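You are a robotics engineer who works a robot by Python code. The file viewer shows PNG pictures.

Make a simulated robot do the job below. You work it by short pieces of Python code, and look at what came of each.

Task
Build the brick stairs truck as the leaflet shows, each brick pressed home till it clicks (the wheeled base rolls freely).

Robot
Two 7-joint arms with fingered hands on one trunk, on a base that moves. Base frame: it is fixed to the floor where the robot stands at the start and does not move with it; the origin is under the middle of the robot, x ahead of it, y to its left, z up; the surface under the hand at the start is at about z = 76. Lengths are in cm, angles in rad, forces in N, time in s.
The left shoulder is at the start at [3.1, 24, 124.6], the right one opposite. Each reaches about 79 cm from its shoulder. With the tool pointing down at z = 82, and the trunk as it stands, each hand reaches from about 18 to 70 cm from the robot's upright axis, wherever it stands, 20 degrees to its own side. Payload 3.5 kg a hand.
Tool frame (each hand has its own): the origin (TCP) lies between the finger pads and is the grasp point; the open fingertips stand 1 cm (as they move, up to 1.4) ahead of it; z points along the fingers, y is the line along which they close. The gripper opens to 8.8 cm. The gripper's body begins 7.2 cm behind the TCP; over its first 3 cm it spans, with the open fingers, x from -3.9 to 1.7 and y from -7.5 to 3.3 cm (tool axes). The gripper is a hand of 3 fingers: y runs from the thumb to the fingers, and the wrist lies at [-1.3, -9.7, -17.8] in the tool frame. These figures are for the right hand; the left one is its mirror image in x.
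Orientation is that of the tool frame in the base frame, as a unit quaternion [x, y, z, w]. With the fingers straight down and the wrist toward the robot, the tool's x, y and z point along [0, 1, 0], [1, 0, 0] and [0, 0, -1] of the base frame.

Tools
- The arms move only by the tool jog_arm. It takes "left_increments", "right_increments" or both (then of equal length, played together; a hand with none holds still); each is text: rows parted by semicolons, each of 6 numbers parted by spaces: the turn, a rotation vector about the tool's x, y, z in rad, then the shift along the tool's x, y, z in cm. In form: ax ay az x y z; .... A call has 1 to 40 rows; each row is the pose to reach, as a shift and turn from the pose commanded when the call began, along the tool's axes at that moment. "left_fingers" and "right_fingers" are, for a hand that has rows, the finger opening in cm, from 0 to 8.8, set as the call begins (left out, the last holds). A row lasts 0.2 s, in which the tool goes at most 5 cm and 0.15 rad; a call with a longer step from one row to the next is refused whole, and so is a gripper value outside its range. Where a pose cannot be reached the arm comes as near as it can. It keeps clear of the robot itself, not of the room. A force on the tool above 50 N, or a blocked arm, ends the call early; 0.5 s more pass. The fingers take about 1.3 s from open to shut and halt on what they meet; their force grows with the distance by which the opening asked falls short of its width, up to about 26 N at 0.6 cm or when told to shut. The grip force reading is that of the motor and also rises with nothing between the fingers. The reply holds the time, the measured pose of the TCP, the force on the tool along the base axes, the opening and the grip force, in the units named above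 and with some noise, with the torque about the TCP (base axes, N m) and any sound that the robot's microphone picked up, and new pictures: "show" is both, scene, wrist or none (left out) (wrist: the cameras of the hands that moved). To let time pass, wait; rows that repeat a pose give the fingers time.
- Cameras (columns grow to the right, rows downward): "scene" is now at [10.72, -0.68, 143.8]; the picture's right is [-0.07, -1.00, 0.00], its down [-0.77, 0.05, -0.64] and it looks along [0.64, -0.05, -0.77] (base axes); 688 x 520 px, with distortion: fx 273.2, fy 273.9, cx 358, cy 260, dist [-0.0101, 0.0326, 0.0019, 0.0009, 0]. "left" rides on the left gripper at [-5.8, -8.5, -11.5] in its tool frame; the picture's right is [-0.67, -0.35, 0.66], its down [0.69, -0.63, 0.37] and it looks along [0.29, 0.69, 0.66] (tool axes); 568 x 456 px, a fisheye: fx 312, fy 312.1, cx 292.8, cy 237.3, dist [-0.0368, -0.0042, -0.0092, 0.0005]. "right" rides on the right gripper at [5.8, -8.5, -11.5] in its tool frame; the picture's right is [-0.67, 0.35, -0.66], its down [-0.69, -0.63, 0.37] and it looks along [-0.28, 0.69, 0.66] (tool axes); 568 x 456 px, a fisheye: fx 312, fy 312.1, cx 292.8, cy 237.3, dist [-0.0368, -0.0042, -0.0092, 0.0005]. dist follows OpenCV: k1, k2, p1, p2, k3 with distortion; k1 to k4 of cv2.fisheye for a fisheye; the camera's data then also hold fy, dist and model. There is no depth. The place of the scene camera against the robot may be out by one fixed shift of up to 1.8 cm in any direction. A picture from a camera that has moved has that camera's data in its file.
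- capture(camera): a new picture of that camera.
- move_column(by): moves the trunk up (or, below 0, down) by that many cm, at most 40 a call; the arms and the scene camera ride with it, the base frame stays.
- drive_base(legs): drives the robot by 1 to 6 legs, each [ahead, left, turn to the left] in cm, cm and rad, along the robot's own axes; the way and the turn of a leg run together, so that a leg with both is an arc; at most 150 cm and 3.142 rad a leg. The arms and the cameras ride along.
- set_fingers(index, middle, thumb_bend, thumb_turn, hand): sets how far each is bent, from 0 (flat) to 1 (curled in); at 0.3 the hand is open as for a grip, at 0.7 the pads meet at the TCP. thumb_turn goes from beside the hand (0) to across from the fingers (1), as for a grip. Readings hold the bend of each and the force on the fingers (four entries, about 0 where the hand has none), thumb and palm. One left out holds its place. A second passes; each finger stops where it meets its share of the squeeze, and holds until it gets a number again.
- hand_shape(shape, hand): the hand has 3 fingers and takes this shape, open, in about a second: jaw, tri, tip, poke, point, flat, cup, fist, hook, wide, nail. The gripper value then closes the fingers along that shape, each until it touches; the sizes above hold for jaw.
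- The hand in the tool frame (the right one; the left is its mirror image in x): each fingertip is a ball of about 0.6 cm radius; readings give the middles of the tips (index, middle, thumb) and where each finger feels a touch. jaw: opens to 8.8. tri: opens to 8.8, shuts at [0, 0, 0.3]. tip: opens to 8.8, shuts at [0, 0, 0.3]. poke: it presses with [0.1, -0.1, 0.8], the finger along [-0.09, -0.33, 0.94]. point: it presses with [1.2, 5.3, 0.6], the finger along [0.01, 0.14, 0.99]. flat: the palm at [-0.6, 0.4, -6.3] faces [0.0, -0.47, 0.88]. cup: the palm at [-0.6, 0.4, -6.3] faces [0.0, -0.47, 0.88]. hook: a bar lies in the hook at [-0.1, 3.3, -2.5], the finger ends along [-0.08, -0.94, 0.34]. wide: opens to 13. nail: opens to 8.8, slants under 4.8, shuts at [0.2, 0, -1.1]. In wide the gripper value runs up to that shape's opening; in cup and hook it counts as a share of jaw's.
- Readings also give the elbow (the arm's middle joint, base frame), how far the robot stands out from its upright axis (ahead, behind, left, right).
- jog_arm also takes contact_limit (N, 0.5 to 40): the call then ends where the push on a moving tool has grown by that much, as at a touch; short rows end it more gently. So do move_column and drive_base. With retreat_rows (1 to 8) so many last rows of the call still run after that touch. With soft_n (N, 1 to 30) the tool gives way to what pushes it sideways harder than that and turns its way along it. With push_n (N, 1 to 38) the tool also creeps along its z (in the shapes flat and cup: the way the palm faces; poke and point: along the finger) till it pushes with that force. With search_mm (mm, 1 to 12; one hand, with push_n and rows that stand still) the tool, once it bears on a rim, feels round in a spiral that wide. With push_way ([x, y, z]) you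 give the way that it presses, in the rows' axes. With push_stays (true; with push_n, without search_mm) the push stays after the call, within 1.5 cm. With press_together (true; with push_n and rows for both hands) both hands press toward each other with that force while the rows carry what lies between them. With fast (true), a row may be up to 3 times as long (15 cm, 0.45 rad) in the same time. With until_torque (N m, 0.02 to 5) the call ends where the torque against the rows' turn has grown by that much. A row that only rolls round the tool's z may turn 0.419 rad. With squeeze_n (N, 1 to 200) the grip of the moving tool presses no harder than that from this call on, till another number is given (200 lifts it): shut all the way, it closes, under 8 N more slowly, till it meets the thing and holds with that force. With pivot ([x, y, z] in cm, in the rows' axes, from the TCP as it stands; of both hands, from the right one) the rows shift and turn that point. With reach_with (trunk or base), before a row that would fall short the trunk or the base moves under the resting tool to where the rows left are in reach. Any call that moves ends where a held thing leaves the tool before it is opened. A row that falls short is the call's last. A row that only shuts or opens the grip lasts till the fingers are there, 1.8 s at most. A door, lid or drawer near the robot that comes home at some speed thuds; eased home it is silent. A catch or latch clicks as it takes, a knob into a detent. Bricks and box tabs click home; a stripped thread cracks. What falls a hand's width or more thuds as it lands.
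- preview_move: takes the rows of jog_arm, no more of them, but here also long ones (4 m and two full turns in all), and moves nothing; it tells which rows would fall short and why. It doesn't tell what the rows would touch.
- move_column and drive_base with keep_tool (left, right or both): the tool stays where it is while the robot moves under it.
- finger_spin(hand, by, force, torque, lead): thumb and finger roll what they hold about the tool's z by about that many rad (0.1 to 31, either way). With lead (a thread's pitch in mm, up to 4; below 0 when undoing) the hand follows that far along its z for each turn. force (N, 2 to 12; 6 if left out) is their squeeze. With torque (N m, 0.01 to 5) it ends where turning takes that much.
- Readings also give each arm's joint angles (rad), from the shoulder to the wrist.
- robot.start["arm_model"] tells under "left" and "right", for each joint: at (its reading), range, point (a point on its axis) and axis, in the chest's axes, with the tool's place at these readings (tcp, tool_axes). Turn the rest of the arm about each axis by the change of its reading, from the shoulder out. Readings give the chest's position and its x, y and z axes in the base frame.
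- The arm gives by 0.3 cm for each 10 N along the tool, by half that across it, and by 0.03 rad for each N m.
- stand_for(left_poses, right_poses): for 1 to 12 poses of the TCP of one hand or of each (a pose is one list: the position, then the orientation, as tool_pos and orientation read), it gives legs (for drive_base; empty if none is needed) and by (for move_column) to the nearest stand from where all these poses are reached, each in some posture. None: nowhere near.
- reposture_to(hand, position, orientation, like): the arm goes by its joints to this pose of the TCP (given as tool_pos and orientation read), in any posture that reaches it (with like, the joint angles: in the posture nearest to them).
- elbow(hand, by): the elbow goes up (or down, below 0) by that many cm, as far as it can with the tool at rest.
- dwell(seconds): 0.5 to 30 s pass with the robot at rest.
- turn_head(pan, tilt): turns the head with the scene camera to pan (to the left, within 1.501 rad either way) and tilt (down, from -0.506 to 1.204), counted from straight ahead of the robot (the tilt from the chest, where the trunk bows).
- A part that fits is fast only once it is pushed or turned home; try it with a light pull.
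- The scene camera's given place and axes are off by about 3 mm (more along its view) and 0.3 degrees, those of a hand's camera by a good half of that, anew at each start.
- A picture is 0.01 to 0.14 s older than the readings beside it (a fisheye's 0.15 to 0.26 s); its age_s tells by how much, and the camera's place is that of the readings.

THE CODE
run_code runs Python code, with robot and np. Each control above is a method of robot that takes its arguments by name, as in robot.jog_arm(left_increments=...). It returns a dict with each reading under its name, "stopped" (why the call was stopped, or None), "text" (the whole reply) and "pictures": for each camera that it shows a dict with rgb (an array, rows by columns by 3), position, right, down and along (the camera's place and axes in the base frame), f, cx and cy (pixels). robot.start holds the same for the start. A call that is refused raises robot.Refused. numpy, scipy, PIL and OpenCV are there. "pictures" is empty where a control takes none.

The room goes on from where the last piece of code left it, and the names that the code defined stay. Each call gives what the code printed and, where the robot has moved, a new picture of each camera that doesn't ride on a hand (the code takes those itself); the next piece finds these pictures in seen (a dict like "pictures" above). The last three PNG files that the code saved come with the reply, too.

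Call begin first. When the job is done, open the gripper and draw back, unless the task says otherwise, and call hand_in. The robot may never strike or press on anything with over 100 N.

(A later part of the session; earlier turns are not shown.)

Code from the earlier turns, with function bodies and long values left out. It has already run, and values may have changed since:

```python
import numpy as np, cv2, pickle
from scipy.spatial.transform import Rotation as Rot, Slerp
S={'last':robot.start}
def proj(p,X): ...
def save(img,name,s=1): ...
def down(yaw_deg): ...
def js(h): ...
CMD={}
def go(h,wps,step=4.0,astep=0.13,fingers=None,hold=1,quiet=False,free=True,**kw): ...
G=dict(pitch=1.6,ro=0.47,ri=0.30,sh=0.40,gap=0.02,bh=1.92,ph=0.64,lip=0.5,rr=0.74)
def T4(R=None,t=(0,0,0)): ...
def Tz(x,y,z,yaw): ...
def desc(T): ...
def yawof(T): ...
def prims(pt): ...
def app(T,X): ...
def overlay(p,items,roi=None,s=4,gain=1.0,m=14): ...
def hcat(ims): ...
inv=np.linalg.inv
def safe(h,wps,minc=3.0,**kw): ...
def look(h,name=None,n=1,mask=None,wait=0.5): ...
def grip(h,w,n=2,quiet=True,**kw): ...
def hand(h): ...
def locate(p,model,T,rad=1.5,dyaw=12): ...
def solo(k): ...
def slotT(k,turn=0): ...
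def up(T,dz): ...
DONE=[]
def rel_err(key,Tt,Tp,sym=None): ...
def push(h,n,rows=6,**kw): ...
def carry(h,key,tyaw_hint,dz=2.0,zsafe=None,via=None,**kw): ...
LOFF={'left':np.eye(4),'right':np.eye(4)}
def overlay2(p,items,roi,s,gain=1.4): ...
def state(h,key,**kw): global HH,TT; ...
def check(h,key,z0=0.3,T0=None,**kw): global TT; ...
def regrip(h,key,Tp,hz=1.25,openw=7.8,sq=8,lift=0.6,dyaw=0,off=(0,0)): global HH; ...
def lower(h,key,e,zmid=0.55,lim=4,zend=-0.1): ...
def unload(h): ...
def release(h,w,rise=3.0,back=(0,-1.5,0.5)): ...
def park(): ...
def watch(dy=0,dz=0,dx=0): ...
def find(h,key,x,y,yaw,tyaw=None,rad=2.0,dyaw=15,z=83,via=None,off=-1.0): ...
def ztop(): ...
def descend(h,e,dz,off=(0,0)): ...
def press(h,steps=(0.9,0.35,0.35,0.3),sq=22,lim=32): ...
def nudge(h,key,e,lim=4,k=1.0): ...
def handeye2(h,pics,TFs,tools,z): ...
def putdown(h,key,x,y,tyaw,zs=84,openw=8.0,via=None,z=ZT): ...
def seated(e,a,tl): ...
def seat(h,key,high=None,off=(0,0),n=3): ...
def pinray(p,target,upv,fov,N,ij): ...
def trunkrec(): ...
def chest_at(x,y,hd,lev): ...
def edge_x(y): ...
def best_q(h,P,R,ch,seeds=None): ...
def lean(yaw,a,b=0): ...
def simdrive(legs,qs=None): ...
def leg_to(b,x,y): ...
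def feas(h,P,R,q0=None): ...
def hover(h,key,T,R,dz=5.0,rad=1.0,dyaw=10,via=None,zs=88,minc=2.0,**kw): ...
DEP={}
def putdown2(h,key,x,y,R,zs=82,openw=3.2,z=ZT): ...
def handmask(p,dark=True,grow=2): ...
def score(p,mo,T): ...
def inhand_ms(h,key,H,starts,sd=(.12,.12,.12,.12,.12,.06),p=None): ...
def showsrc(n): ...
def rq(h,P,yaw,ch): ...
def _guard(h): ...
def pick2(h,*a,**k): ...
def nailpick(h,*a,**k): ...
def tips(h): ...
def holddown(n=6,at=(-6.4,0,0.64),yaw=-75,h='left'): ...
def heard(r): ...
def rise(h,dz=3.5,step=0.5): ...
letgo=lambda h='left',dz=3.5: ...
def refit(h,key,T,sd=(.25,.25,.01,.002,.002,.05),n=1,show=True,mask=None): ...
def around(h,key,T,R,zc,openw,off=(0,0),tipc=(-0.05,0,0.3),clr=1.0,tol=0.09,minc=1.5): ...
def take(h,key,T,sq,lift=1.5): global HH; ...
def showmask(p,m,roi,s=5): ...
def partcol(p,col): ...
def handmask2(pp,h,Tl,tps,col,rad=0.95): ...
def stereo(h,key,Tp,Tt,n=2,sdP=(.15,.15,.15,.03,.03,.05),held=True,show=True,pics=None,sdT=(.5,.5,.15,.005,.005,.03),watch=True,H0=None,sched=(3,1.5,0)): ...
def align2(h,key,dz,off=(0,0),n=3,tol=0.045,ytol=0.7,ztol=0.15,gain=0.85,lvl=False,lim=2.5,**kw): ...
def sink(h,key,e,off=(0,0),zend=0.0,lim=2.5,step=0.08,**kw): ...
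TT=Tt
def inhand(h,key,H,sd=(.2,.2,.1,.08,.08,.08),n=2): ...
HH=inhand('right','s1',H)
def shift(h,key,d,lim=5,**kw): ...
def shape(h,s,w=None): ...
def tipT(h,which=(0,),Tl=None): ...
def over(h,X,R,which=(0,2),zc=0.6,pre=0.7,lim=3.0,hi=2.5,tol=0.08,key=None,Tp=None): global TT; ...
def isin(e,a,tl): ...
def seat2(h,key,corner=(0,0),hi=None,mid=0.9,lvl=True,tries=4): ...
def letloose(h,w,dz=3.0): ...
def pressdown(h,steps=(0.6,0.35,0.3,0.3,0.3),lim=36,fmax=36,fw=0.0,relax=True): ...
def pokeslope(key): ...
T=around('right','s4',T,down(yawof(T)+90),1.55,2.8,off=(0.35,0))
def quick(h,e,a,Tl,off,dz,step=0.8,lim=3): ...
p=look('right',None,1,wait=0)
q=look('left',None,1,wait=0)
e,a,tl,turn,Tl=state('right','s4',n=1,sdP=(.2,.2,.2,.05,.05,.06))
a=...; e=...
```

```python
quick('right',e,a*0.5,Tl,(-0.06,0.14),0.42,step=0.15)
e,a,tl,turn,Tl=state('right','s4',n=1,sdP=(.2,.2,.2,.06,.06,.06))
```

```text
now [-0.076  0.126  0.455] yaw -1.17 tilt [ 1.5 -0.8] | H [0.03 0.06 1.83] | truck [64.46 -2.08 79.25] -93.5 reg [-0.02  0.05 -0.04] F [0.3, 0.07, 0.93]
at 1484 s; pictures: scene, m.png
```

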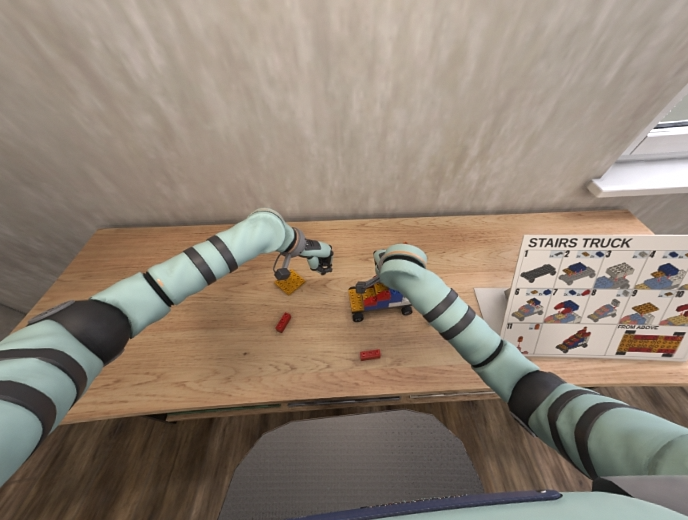

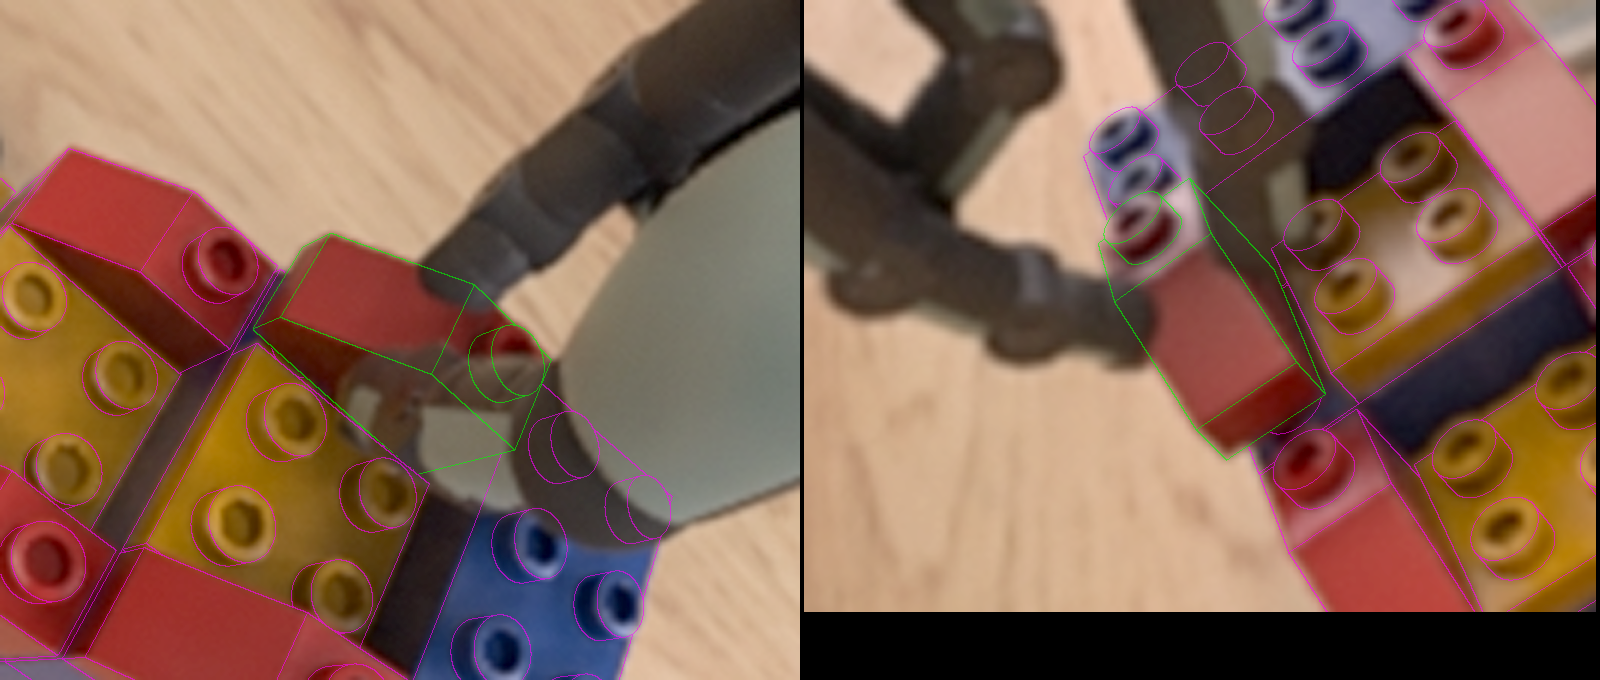

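```python
kw=dict(n=1,sdP=(.15,.15,.15,.06,.06,.05))
e,a,tl=shift('right','s4',(0.09,-0.16,-0.04),**kw)
for i in range(2):
    if isin(e,a,tl): break
    F=S['last']['right_mean force'][2]
    e,a,tl=shift('right','s4',(-1.3*e[0],-1.3*e[1],-0.04*(2.0-F)),**kw)
print(isin(e,a,tl))
```

```text
now [-0.005 -0.004  0.38 ] yaw -0.29 tilt [ 1.2 -1.3] | H [-0.04  0.06  1.83] | truck [64.42 -2.14 79.24] -93.5 reg [0.04 0.02 0.01] F [-0.05, 0.19, 0.82]
  now [-0.006 -0.01   0.384] yaw -0.36 tilt [ 1. -2.] | H [-0.04  0.06  1.83] | truck [64.42 -2.16 79.22] -93.5 reg [0.   0.01 0.02] F [-0.75, -0.15, 0.61]
  now [-0.005 -0.009  0.369] yaw -0.46 tilt [ 0.1 -2.6] | H [-0.06  0.08  1.78] | truck [64.41 -2.12 79.2 ] -93.5 reg [ 0.02 -0.02  0.01] F [-0.2, 0.54, 2.77]
True
at 1489 s; pictures: scene, m.png
```

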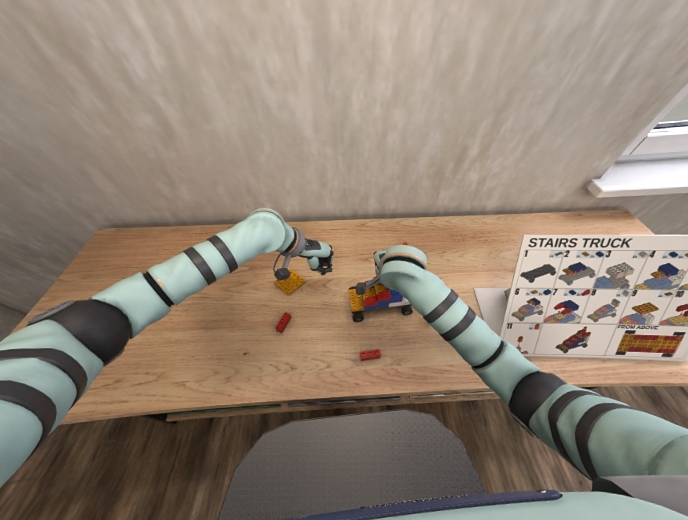

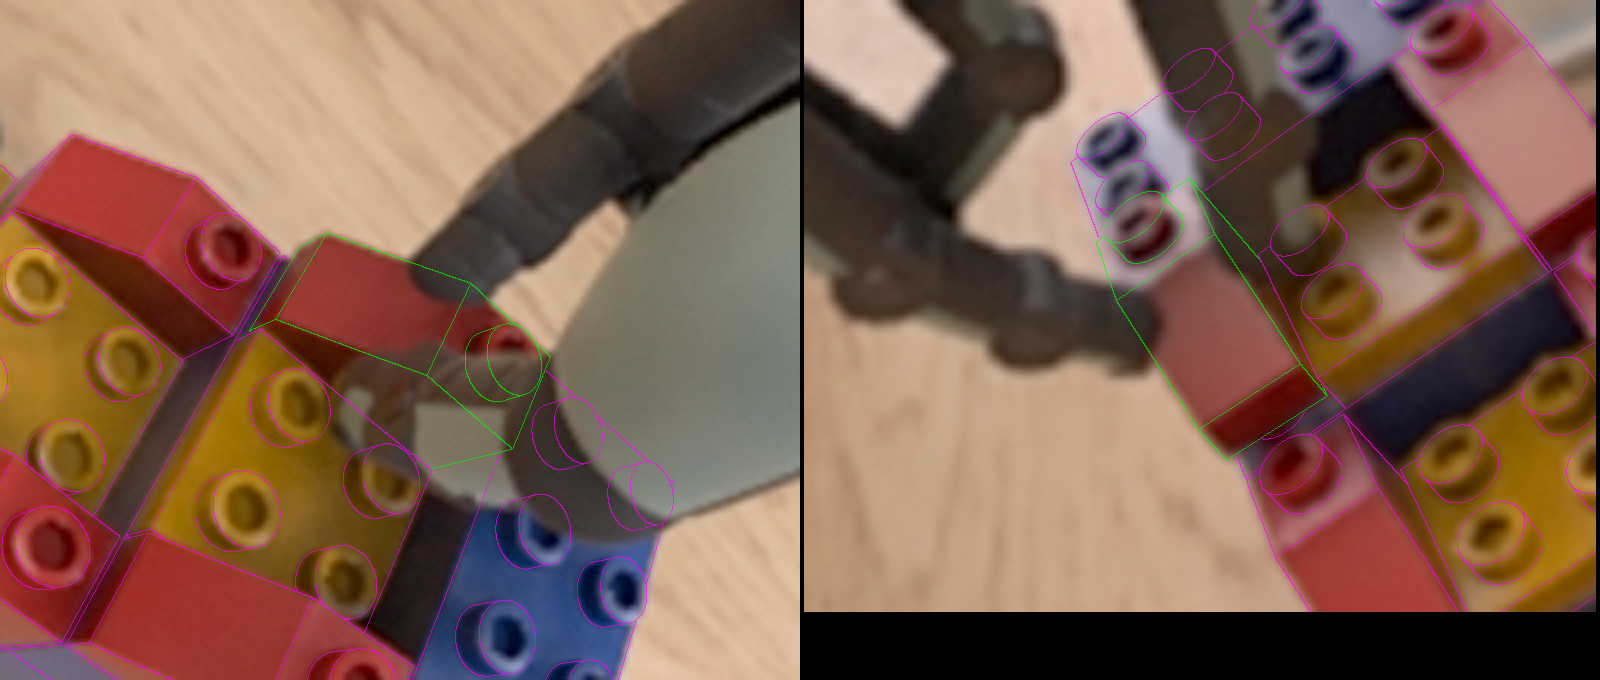

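```python
letloose('right',2.6,dz=3.0)
Tp=check('right','s4',z0=0.33); e,a,tl,_=rel_err('s4',TT,Tp)
if np.abs(e[:2]).max()<0.06 and e[2]<0.39: res=pokeslope('s4')
```

```text
check s4 [-0.01   0.011  0.322] yaw 0.13 tilt [ 1.2 -2.6] | truck xyz [64.454 -2.225 79.24 ] yaw -93.48 up(-0.0,0.2)deg reg [-0.07  0.03 -0.03]
right at [66.84 -3.28 86.59] err [ 0.07 -0.01  0.58] ang 0.004 F [0.0, 0.1, -0.1] w 0.0 g 0.0 stop: stopped in row 11 (right hand): the force on the tool changed by as much as was asked; the commanded pose now lies on the row's line, as far along as the tool got
  tips at [[0.8, 2.51, 6.98]] aim [0.7  2.37 7.08]
  press 0.45 z 86.31 F [1.8, -0.4, 4.8] tips [[0.24, -0.2, 0.21], [0.46, -0.35, -3.42]] None None
  press 0.25 z 86.14 F [1.0, 0.2, 5.7] tips [[0.18, 0.08, 0.27], [0.46, -0.35, -3.42]] None None
  press 0.2 z 86.1 F [0.5, 0.3, 12.9] tips [[0.18, 0.15, 0.25], [0.55, -0.26, -3.54]] click None
click
  check s4 [-0.007  0.008  0.021] yaw -0.15 tilt [ 0.5 -0.5] | truck xyz [64.41  -2.193 79.224] yaw -93.53 up(0.0,0.2)deg reg [ 0.04 -0.03  0.01]
at 1506 s; pictures: scene, m.png
```

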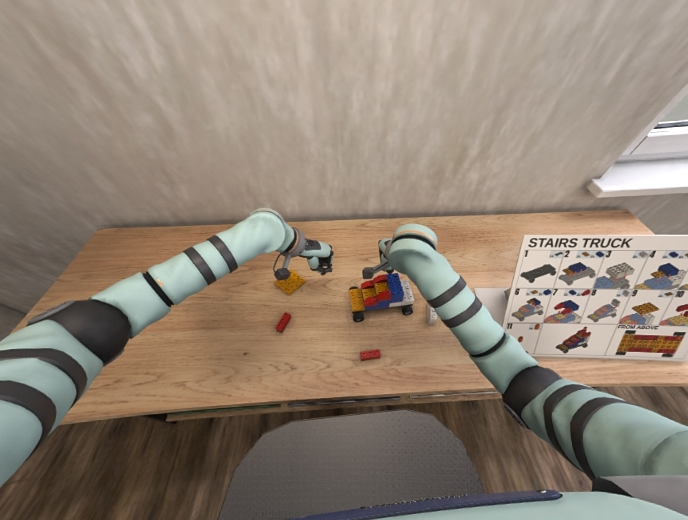

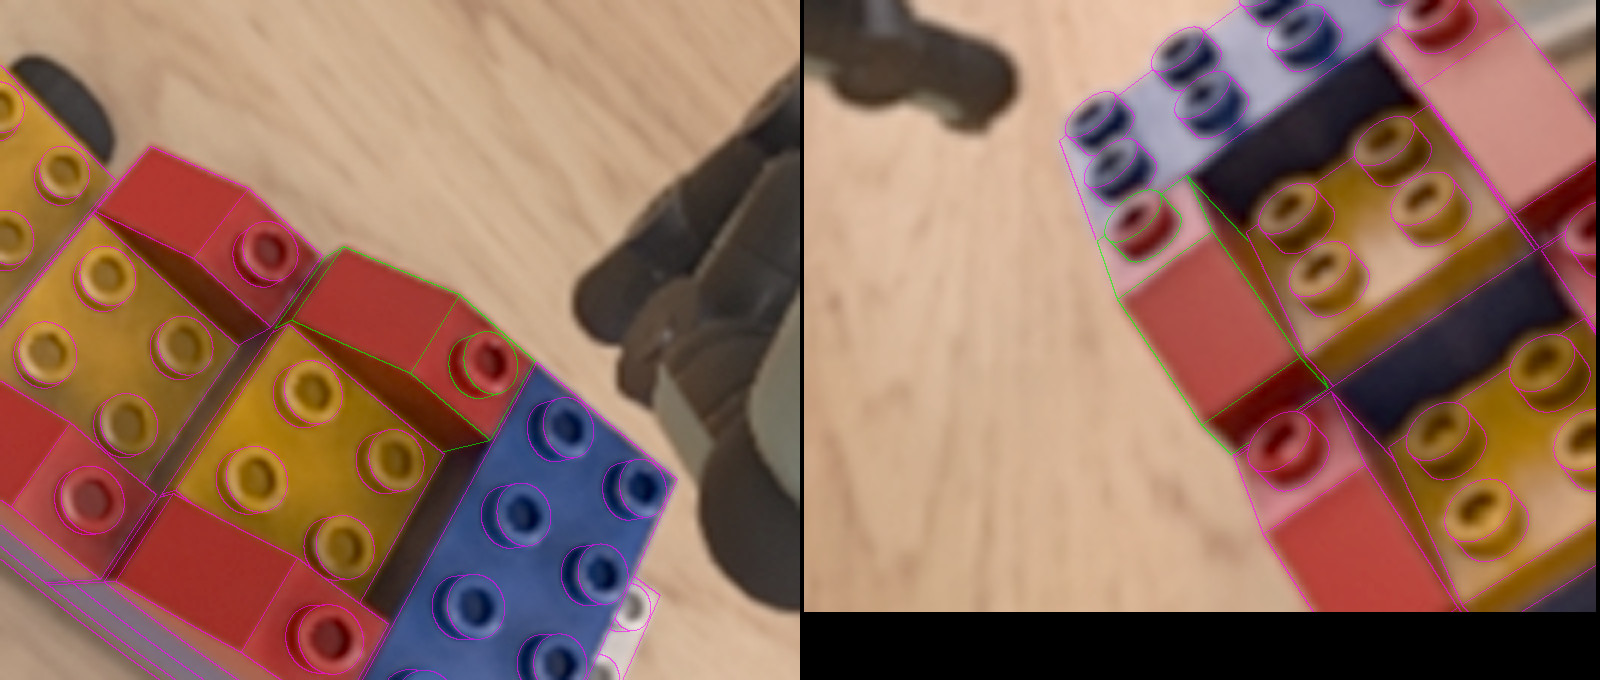

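```python
DONE.append('s4'); park()
shape('right','tip',7.7)
P0=CMD['right'][0]
safe('right',[([P0[0],P0[1],90],None),([58.5,-14.6,89],down(-21)),([58.5,-14.6,84],down(-21))],hold=3); js('right')
open('lib13.py','a').write('''
if '_prims0' not in globals(): _prims0=prims
WF=dict(side=0.5,top=0.55,bot=0.6,pane=0.1)
def prims(pt):
    out=_prims0(pt)
    if not (pt['ny']==1 and pt['nx']==4 and pt['h']>3): return out
    a=pt['nx']*G['pitch']/2-G['gap']; b=G['pitch']/2-G['gap']; h=pt['h']; Rk=Rot.from_euler('z',90*pt['k'],degrees=True).as_matrix(); t=pt['t']; res=[]
    def box(lo,hi,pane=False):
        N=[[0,0,1],[1,0,0],[-1,0,0],[0,1,0],[0,-1,0],[0,0,-1]]; d=[hi[2],hi[0],-lo[0],hi[1],-lo[1],-lo[2]]
        if pane: N+=[[0,1,0],[0,-1,0]]; d+=[d[3],d[4]]; d[3]+=.1; d[4]+=.1
        N=np.array(N,float)@Rk.T; d=np.array(d)+N@t
        res.append(('poly',N,d,np.array([[x,y,z] for x in(lo[0],hi[0]) for y in(lo[1],hi[1]) for z in(lo[2],hi[2])])@Rk.T+t))
    s=WF['side']
    box((-a,-b,h-WF['top']),(a,b,h)); box((-a,-b,0),(a,b,WF['bot']))
    box((-a,-b,0.01),(-a+s,b,h-.01)); box((a-s,-b,0.01),(a,b,h-.01))
    box((-a+s,-WF['pane'],WF['bot']),(a-s,WF['pane'],h-WF['top']),True)
    return res+out[1:]
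''')
exec(open('lib13.py').read())
T,Tl=refit('right','win',DEP['win'],sd=(.4,.4,.01,.002,.002,.05),n=2); print(desc(T))
save(overlay(S['p'],[(solo('win'),T)],s=6,m=10),'f')
```

```text
right at [ 58.56 -14.76  83.9 ] err [ 0.06 -0.16 -0.1 ] ang 0.005 F [0.2, -0.4, 0.1] w 7.67 g 0.0 stop: None
  clearance now [ 7.5 12.7 31.3]
right q [0.073, 0.368, -0.311, 2.021, 0.459, -1.67, 1.201] elbow [22.4, -21.35, 94.95]
xyz [ 58.522 -14.52   76.004] yaw -20.94 up(-0.0,-0.0)deg
at 1514 s; pictures: scene, f.png
```

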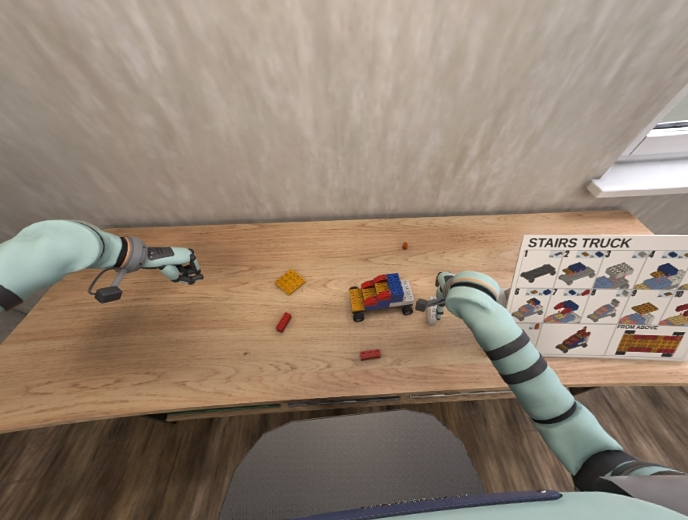

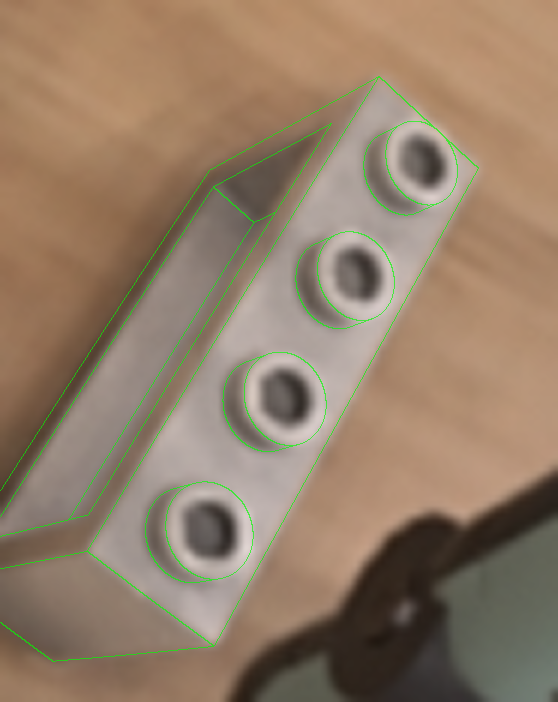

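```python
_prims1=prims
def prims(pt):
    out=_prims1(pt)
    if pt['ny']==1 and pt['nx']==4 and pt['h']>3: out[0]=out[0][:3]+(_prims0(pt)[0][3],)
    return out
T=around('right','win',T,down(yawof(T)),2.9,7.5,tipc=(0,0,0.3))
take('right','win',T,6,lift=1.5)
P0=CMD['right'][0]
safe('right',[([P0[0],P0[1],89.5],None)],step=2.0)
Tg=up(TT@slotT('win'),4.0); print(desc(Tg))
```

```text
clearance now [ 7.6 12.5 31.2]
  off by [-0.03 -0.05 -0.03] tips [[0.02, 4.35, 0.21], [0.05, -4.43, 0.3]]
right tip w 6.26 g 6.0 tips [[0.01, 3.25, 0.32], [-0.8, -0.33, -4.37], [-0.07, -3.82, 0.3]] bend [0.45, 0.96, 0.39, 1.0] ff [5.7, 0.1, 0.1, 0.0, 5.8, 0.1] F [-0.3, 0.7, -0.5]
   touch [[0.01, 2.93, 0.33], None, [0.01, -3.39, 0.25]] pos [ 58.47 -14.54  79.26]
right tip w 6.17 g 5.6 tips [[0.01, 3.25, 0.32], [-0.73, -0.22, -4.95], [-0.07, -3.82, 0.3]] bend [0.45, 1.0, 0.39, 1.0] ff [5.7, 0.1, 0.0, 0.0, 5.6, 0.1] F [0.3, 0.3, -0.3]
  in hand [-0.09 -0.27  3.23] expected [-0.05  0.    3.25] rot [ 0.6 -0.3 -0.2]
right at [ 58.52 -14.77  89.58] err [ 0.05 -0.15  0.08] ang 0.002 F [0.5, -0.6, 0.0] w 6.17 g 5.8 stop: None
xyz [63.967 -9.374 85.166] yaw -3.53 up(0.0,0.2)deg
at 1523 s; pictures: scene, f.png, h.png
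```

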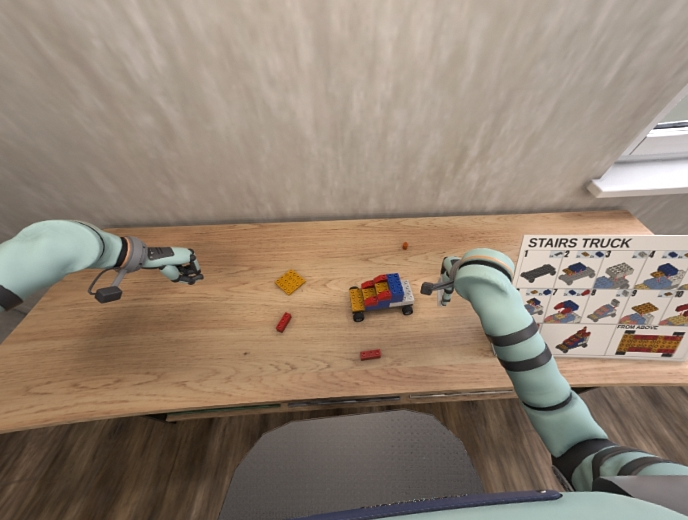

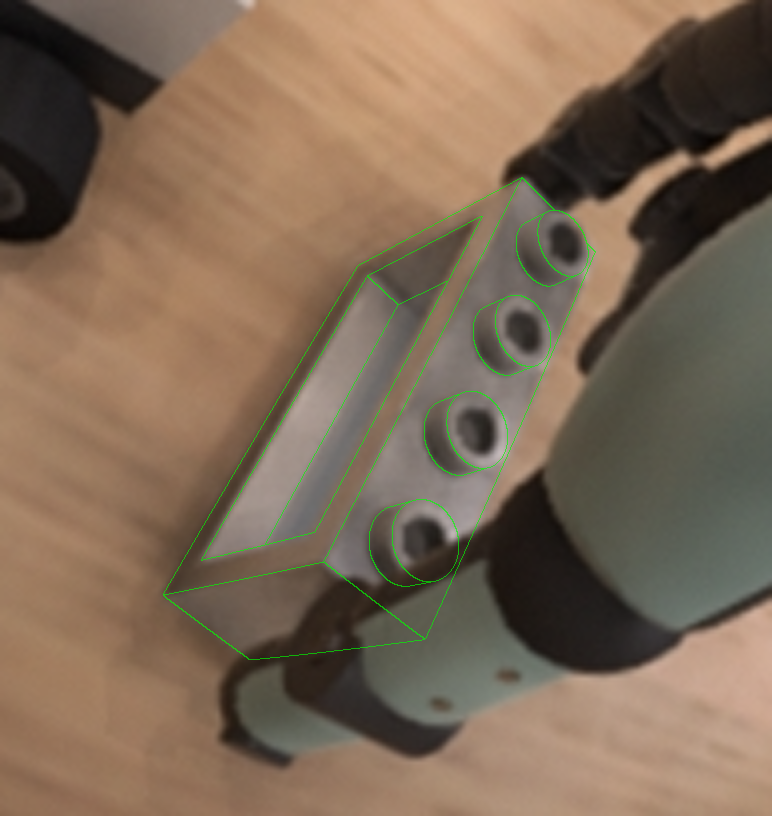

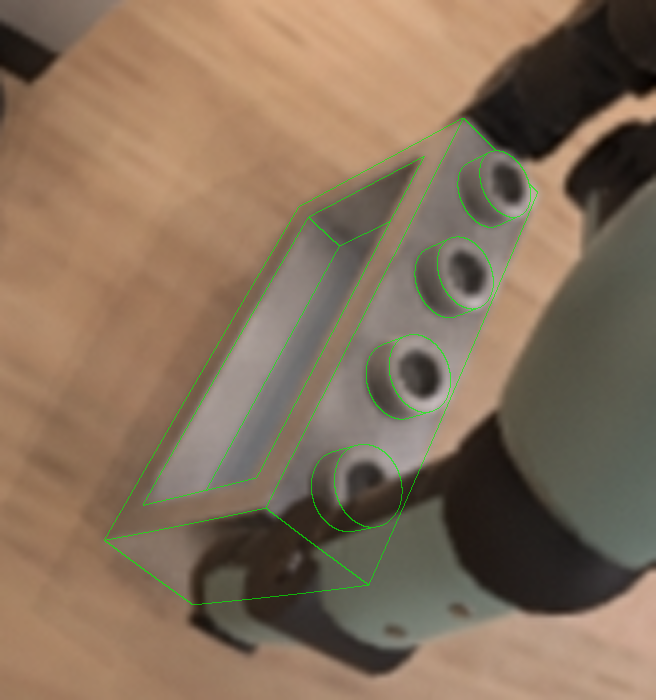

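```python
open('lib13.py','a').write('''
def holddown(n=6,at=(-6.45,0,0.64),yaw=-45,h='left'):
    global TT
    TR=TT.copy(); TT=inv(LOFF[h])@TT
    shape(h,'poke'); P0=CMD[h][0]
    X=app(TT,np.array(at,float)).ravel()
    safe(h,[(X+[0,7,7],down(yaw))],step=3,quiet=True)
    over(h,at,down(yaw),which=(0,),pre=0.8,hi=4.0,lim=2.5)
    push(h,n,rows=6,push_stays=True,push_way=[0,0,1])
    TT=LOFF[h]@TT
''')
exec(open('lib13.py').read()); 
_prims1=prims
def prims(pt):
    out=_prims1(pt)
    if pt['ny']==1 and pt['nx']==4 and pt['h']>3: out[0]=out[0][:3]+(_prims0(pt)[0][3],)
    return out
carry('right','win',-3,dz=2.0); js('right')
holddown(6)
e=state('right','win',sdP=(.3,.3,.3,.05,.05,.08))
save(hcat([v['rgb'] for v in S['V']]),'a',1.3)
```

```text
right at [64.32 -9.22 86.42] err [0.11 0.08 0.02] ang 0.005 F [-0.5, 0.3, 0.3] w 6.17 g 5.6 stop: None
right tip w 6.17 g 5.6 tips [[0.01, 3.25, 0.32], [-0.73, -0.22, -4.95], [-0.07, -3.82, 0.3]] bend [0.45, 1.0, 0.39, 1.0] ff [5.4, 0.1, 0.0, 0.0, 5.4, 0.1] F [-0.5, 0.3, 0.3]
right q [0.291, 0.354, -0.375, 1.89, 0.614, -1.634, 0.995] elbow [29.05, -20.83, 96.35]
left at [65.04  4.25 80.8 ] err [ 0.06 -0.1   0.57] ang 0.006 F [1.0, 0.2, 0.1] w 0.0 g 0.1 stop: stopped in row 9 (left hand): the force on the tool changed by as much as was asked; the commanded pose now lies on the row's line, as far along as the tool got
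  tips at [[-6.39, 0.07, 1.37]] aim [-6.45  0.    1.24]
  push 6 moved [ 0.    0.03 -0.04] F [-0.1, -0.6, 7.7] M [-0.03, -0.02, 0.0] w 0.0
   >> stops so far: 1 []
  now [-0.158 -0.059  2.348] yaw -0.50 tilt [3.6 0.8] | H [ 0.03 -0.3   2.95] | truck [64.44 -2.19 79.2 ] -93.4 reg [-0.01 -0.12  0.06] F [-0.55, 0.25, -0.34]
at 1541 s; pictures: scene, m.png, a.png
```

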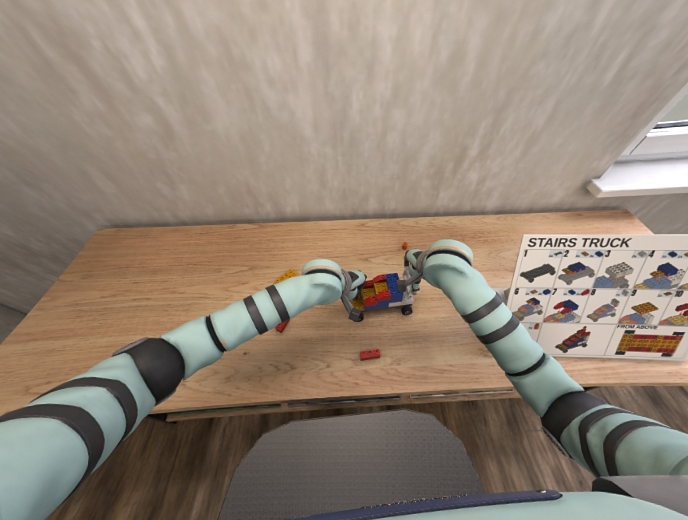

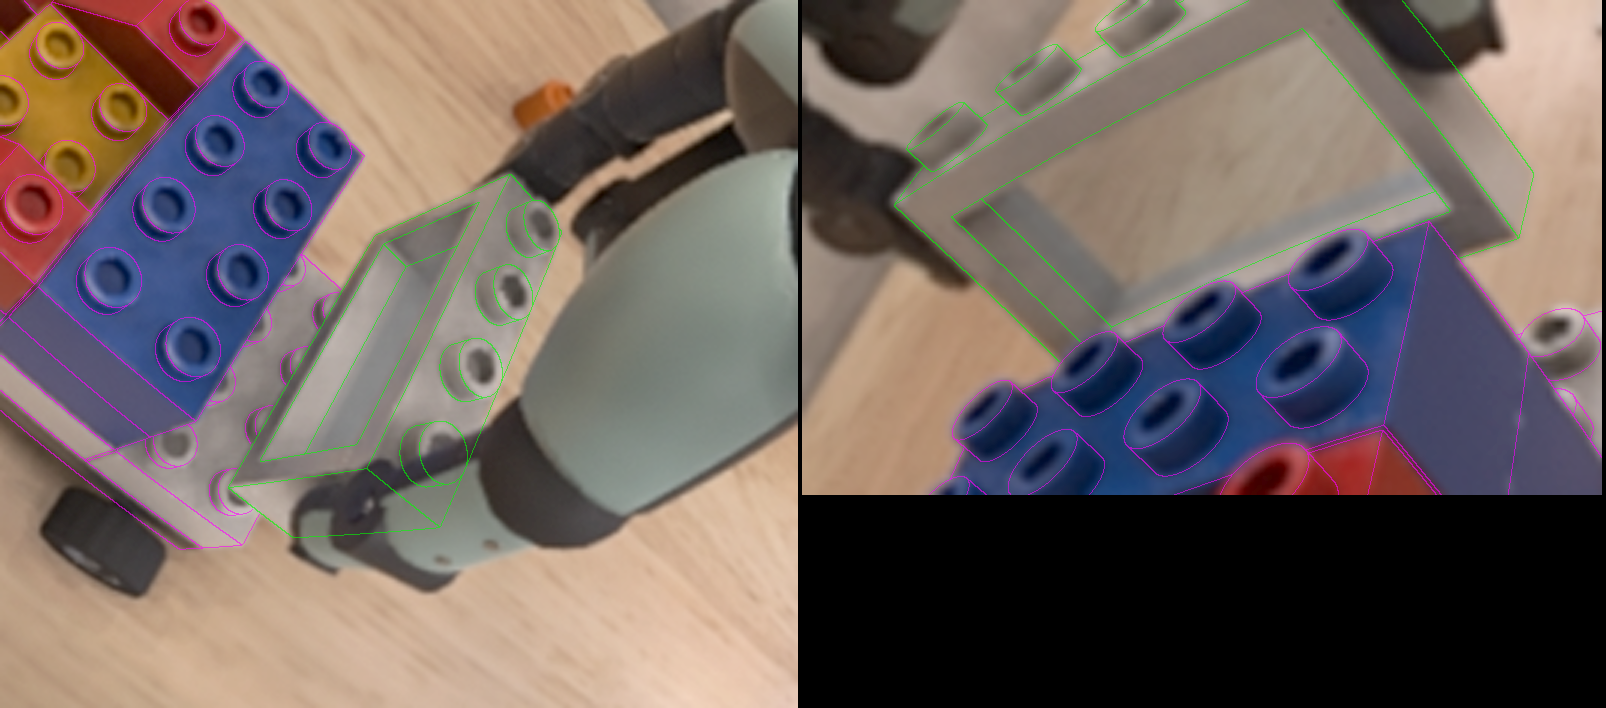

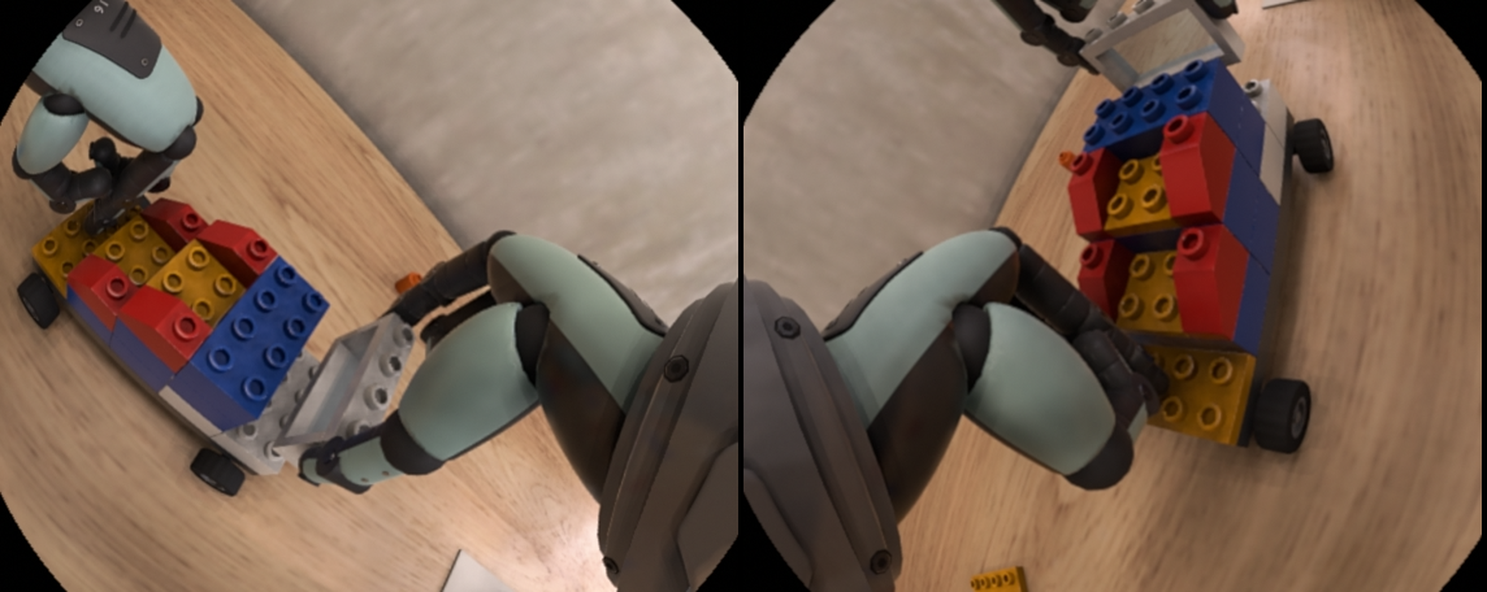

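```python
P,R=CMD['right']; go('right',(P+[0,0,-1.0],R),step=0.3,hold=2,contact_limit=3,quiet=True)
Hw=inv(T4(down(0),[0,0,0]))@Tz(0,0,0,0); Hw[:3,3]=[-0.05,-0.28,3.2]
k=round(np.degrees(Rot.from_matrix(Hw[:3,:3].T@HH[:3,:3]).as_rotvec()[2])/90); Hw=Hw@Tz(0,0,0,90*k)
p=look('right',None,3); q=look('left',None,3,wait=0)
for nm,H0_,pc in (('mono',Hw,(p,None)),('stereo prev',HH,(p,q)),('stereo',Hw,(p,q))):
    Tl,Tp,Tt=stereo('right','win',H0_,TT,pics=pc,sdP=(.3,.3,.3,.05,.05,.08),sched=(2,1,0))
    e,a,tl,_=rel_err('win',Tt,Tp); print(nm,e.round(2),round(a,2),tl.round(1),(inv(Tl)@Tp)[:3,3].round(2),S['info']['med'],S['info']['sd'].round(3))
ims=[]
for v in S['V']:
    c=proj(v,app(Tp,[0,0,2]))[0].astype(int); roi=(max(0,c[0]-80),max(0,c[1]-70),c[0]+80,c[1]+70)
    ims.append(showmask(v,v['mask'],roi))
save(hcat(ims),'a')
```

```text
mono [-0.38 -0.05  1.36] -0.69 [3.7 1. ] [ 0.04 -0.29  2.95] [7.5] [0.022 0.017 0.034 0.003 0.004 0.002]
stereo prev [-0.38 -0.06  1.37] -0.54 [3.6 0.8] [ 0.04 -0.3   2.95] [7.6, 7.0] [0.007 0.006 0.007 0.002 0.002 0.002]
stereo [-0.38 -0.06  1.37] -0.54 [3.6 0.8] [ 0.04 -0.3   2.95] [7.6, 7.0] [0.007 0.006 0.008 0.002 0.002 0.002]
at 1544 s; pictures: scene, m.png, a.png
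```

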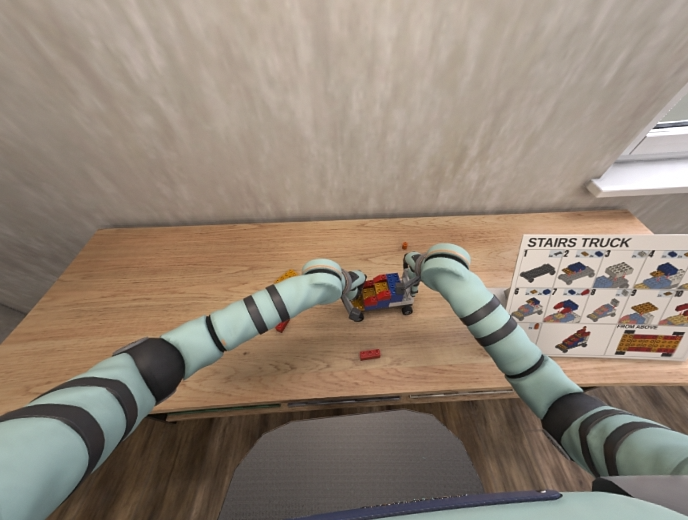

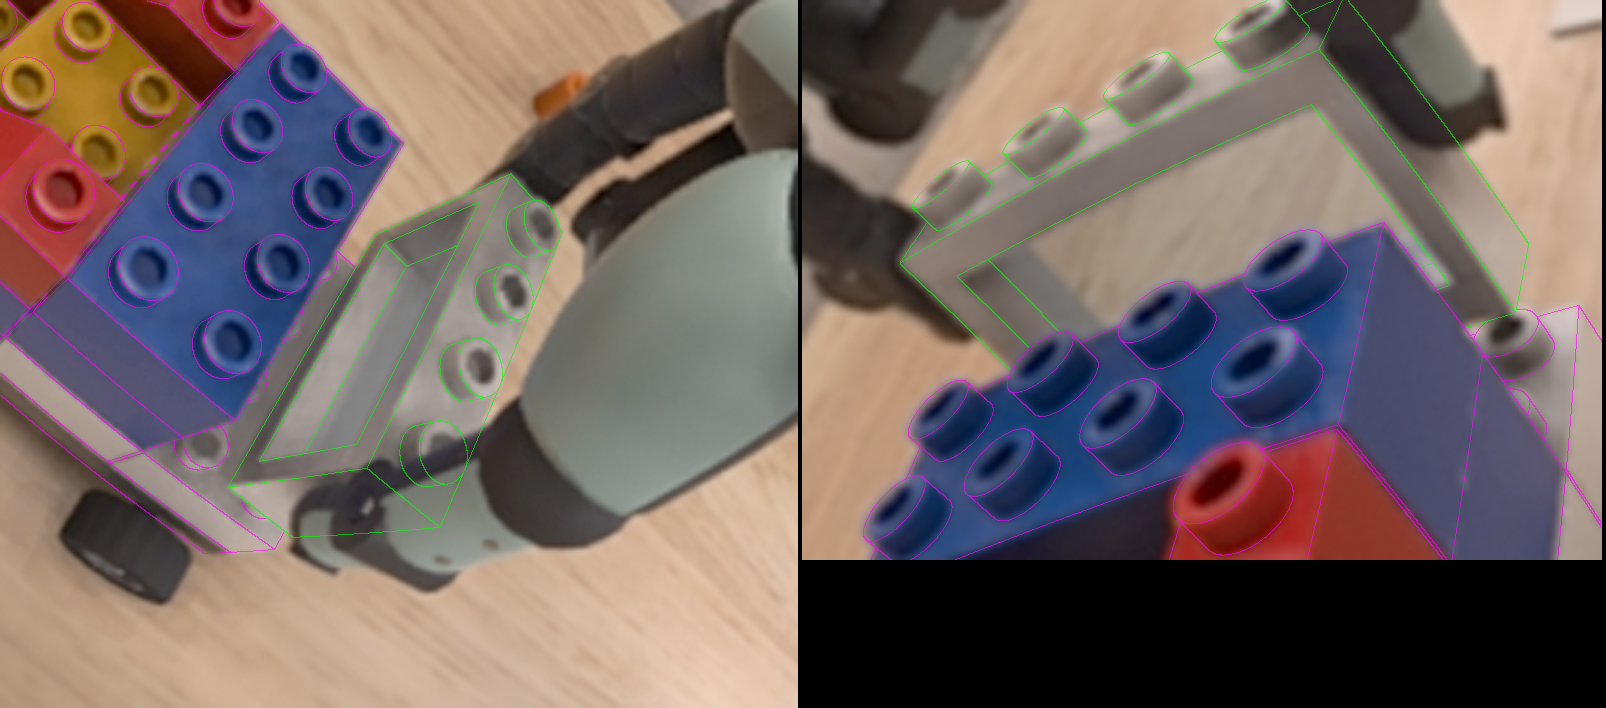

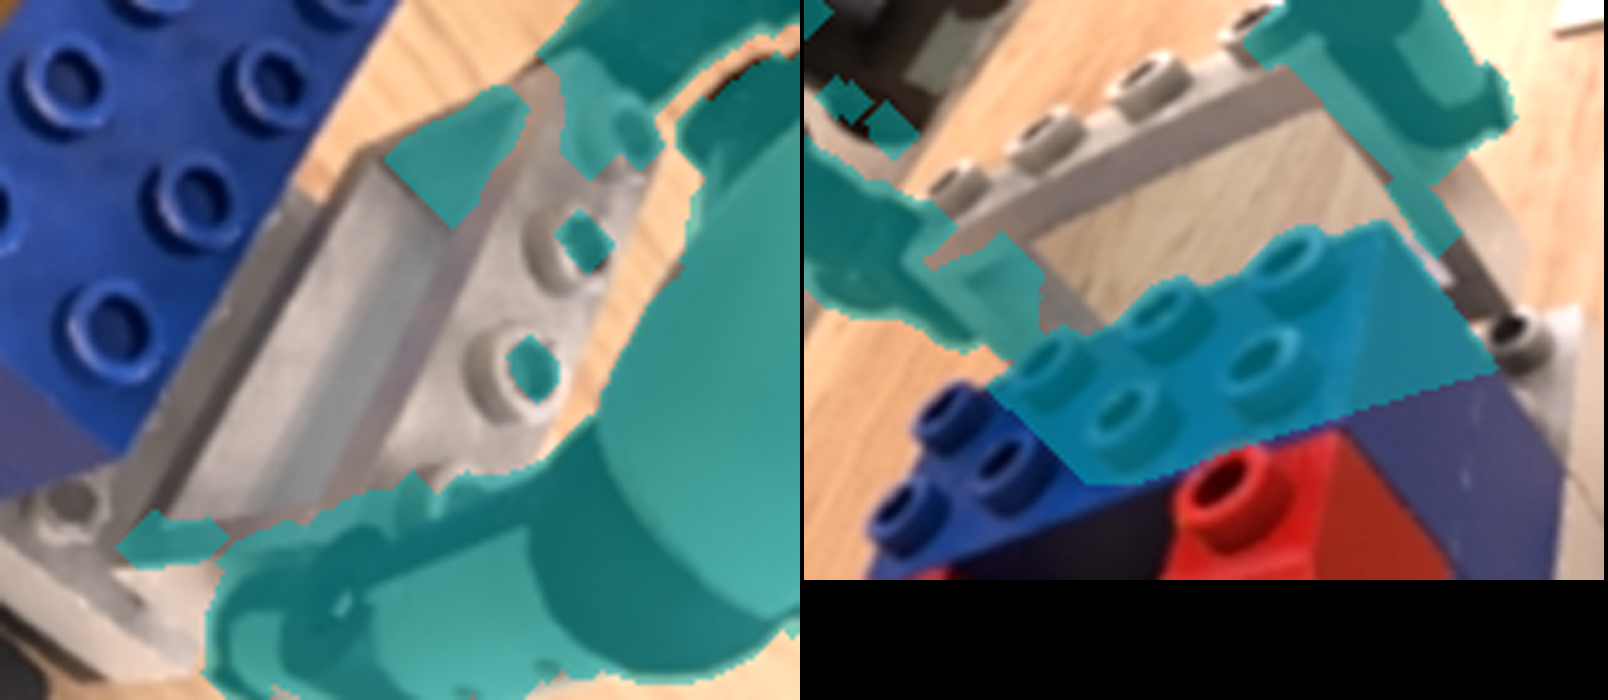

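```python
HH=inv(Tl)@Tp; TT=Tt
ok=seat2('right','win',corner=(0,0),mid=1.0); print(ok, S['last']['left_ft_force']); hand('right')
```

```text
now [-0.383 -0.06   1.365] yaw -0.55 tilt [3.7 0.8] | H [ 0.04 -0.3   2.95] | truck [64.43 -2.33 79.21] -93.4 reg [-0.  0. -0.] F [-0.05, 0.06, 0.28]
  now [0.304 0.102 0.976] yaw -0.22 tilt [-0.1  0. ] | H [ 0.03 -0.29  2.97] | truck [64.43 -2.   79.23] -93.4 reg [-0.   -0.06 -0.01] F [0.01, -0.3, -0.39]
  now [0.457 0.118 0.976] yaw -0.21 tilt [-0.1  0.2] | H [ 0.03 -0.29  2.96] | truck [64.4  -1.83 79.25] -93.4 reg [ 0.04 -0.05  0.14] F [-0.09, 0.26, 0.21]
  now [-0.028 -0.072  0.77 ] yaw -0.26 tilt [-0.1  0.2] | H [ 0.03 -0.29  2.97] | truck [64.41 -1.83 79.18] -93.2 reg [-0.04  0.01  0.12] F [-0.41, -0.15, -0.18]
  now [0.012 0.015 0.719] yaw 0.19 tilt [-0.1  0.2] | H [ 0.03 -0.29  2.96] | truck [64.48 -1.8  79.2 ] -93.4 reg [-0.09 -0.02 -0.08] F [0.01, 0.04, -0.16]
right at [64.28 -8.79 84.38] err [0.04 0.16 0.23] ang 0.001 F [1.4, -0.8, 0.2] w 6.2 g 6.4 stop: stopped in row 9 (right hand): the force on the tool changed by as much as was asked; the commanded pose now lies on the row's line, as far along as the tool got
  now [ 0.041 -0.001  0.317] yaw -0.07 tilt [-2.4  0.1] | H [-0.08 -0.29  2.94] | truck [64.47 -1.76 79.16] -93.4 reg [ 0.02 -0.03  0.01] F [0.15, -0.07, 0.66]
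True [3.5, -0.6, 5.0]
right tip w 6.22 g 6.4 tips [[0.01, 3.25, 0.32], [-0.73, -0.22, -4.95], [-0.08, -3.88, 0.29]] bend [0.45, 1.0, 0.39, 1.0] ff [5.8, 0.1, 0.0, 0.1, 5.8, 0.0] F [0.1, 0.5, 1.2]
at 1553 s; pictures: scene, m.png
```

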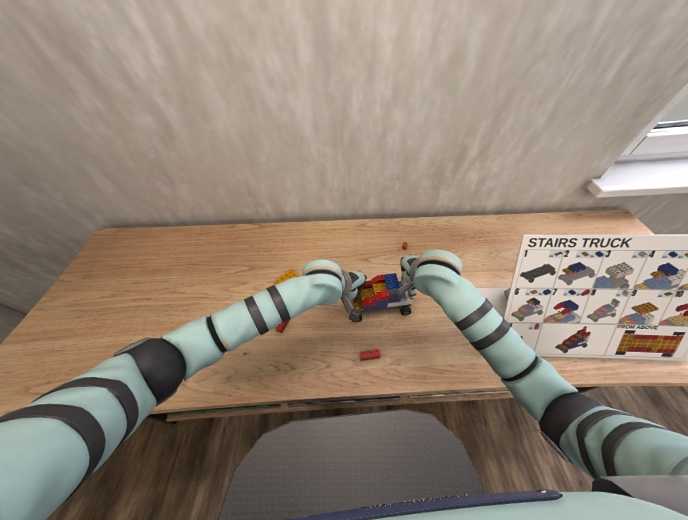

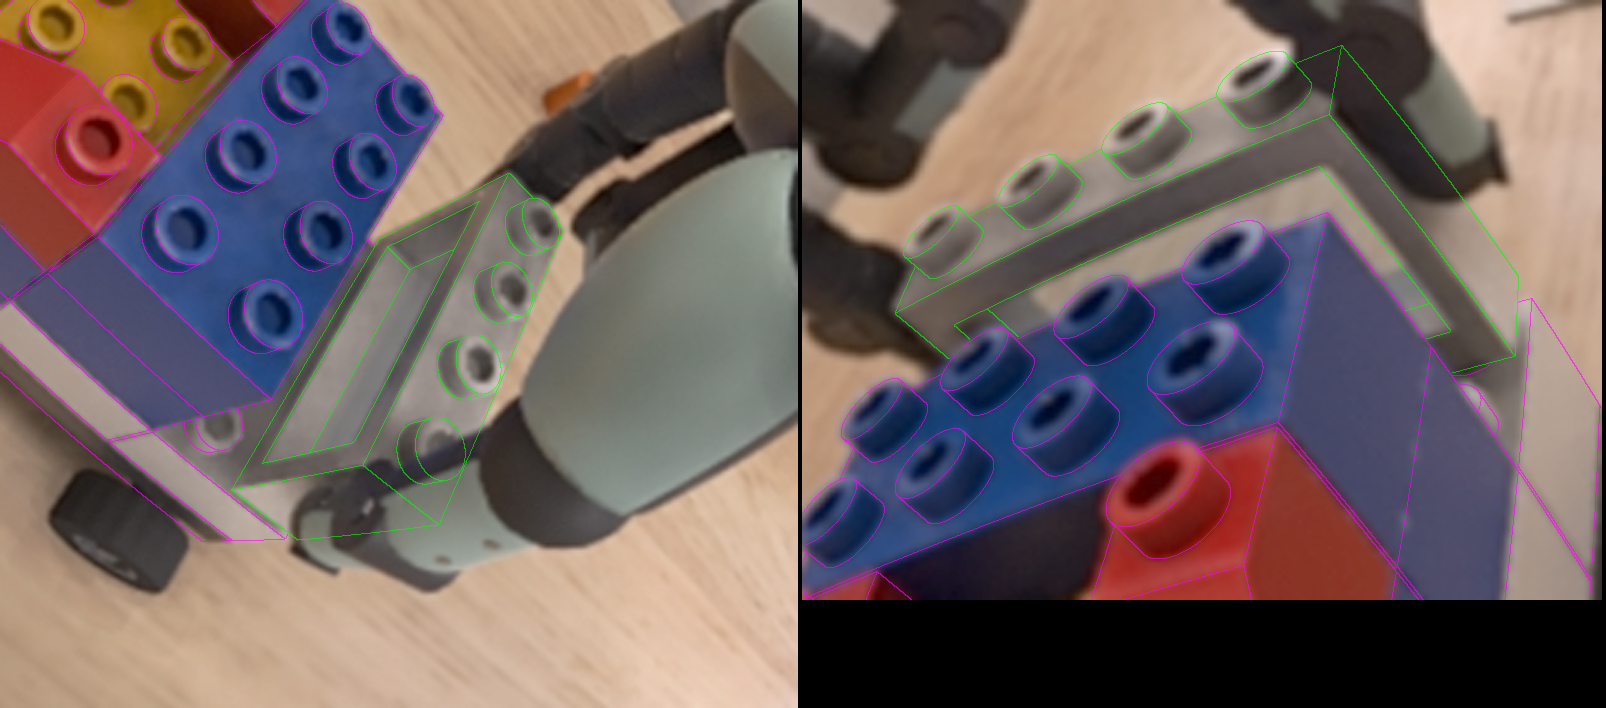

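```python
e,a,tl=shift('right','win',(0.1,0,-0.03),sdP=(.15,.15,.15,.06,.06,.05))
if e[2]<0.38 and np.abs(e[:2]).max()<0.07 and np.abs(tl).max()<3:
    grip('right',0,n=2,squeeze_n=20)
    res=pressdown('right',steps=(0.5,0.3,0.25,0.2),fmax=17,lim=22); print(res,S['last']['left_ft_force'])
    letloose('right',7.7,dz=3.5); Tp=check('right','win',z0=0.05 if res else 0.25)
```

```text
now [0.048 0.006 0.311] yaw 0.01 tilt [-0.9 -0. ] | H [-0.   -0.3   2.94] | truck [64.48 -1.81 79.19] -93.3 reg [ 0.   -0.02 -0.04] F [-0.89, 0.51, 1.32]
  press 0.5 z 84.24 F [0.6, -1.0, 9.5] tips [[-0.09, 3.26, 0.28], [-0.08, -3.79, 0.31]] None None
  press 0.3 z 84.0 F [-1.9, 1.0, 11.4] tips [[-0.09, 3.26, 0.28], [-0.08, -3.79, 0.31]] None None
  press 0.25 z 83.94 F [-0.1, 0.4, 14.1] tips [[-0.09, 3.26, 0.28], [-0.08, -3.79, 0.31]] click None
click [0.9, -0.7, 5.7]
  check win [ 0.033 -0.007  0.001] yaw -0.27 tilt [-0.4  0.1] | truck xyz [64.533 -1.953 79.11 ] yaw -93.25 up(-0.0,0.0)deg reg [-0.02  0.11  0.06]
at 1565 s; pictures: scene, m.png
```

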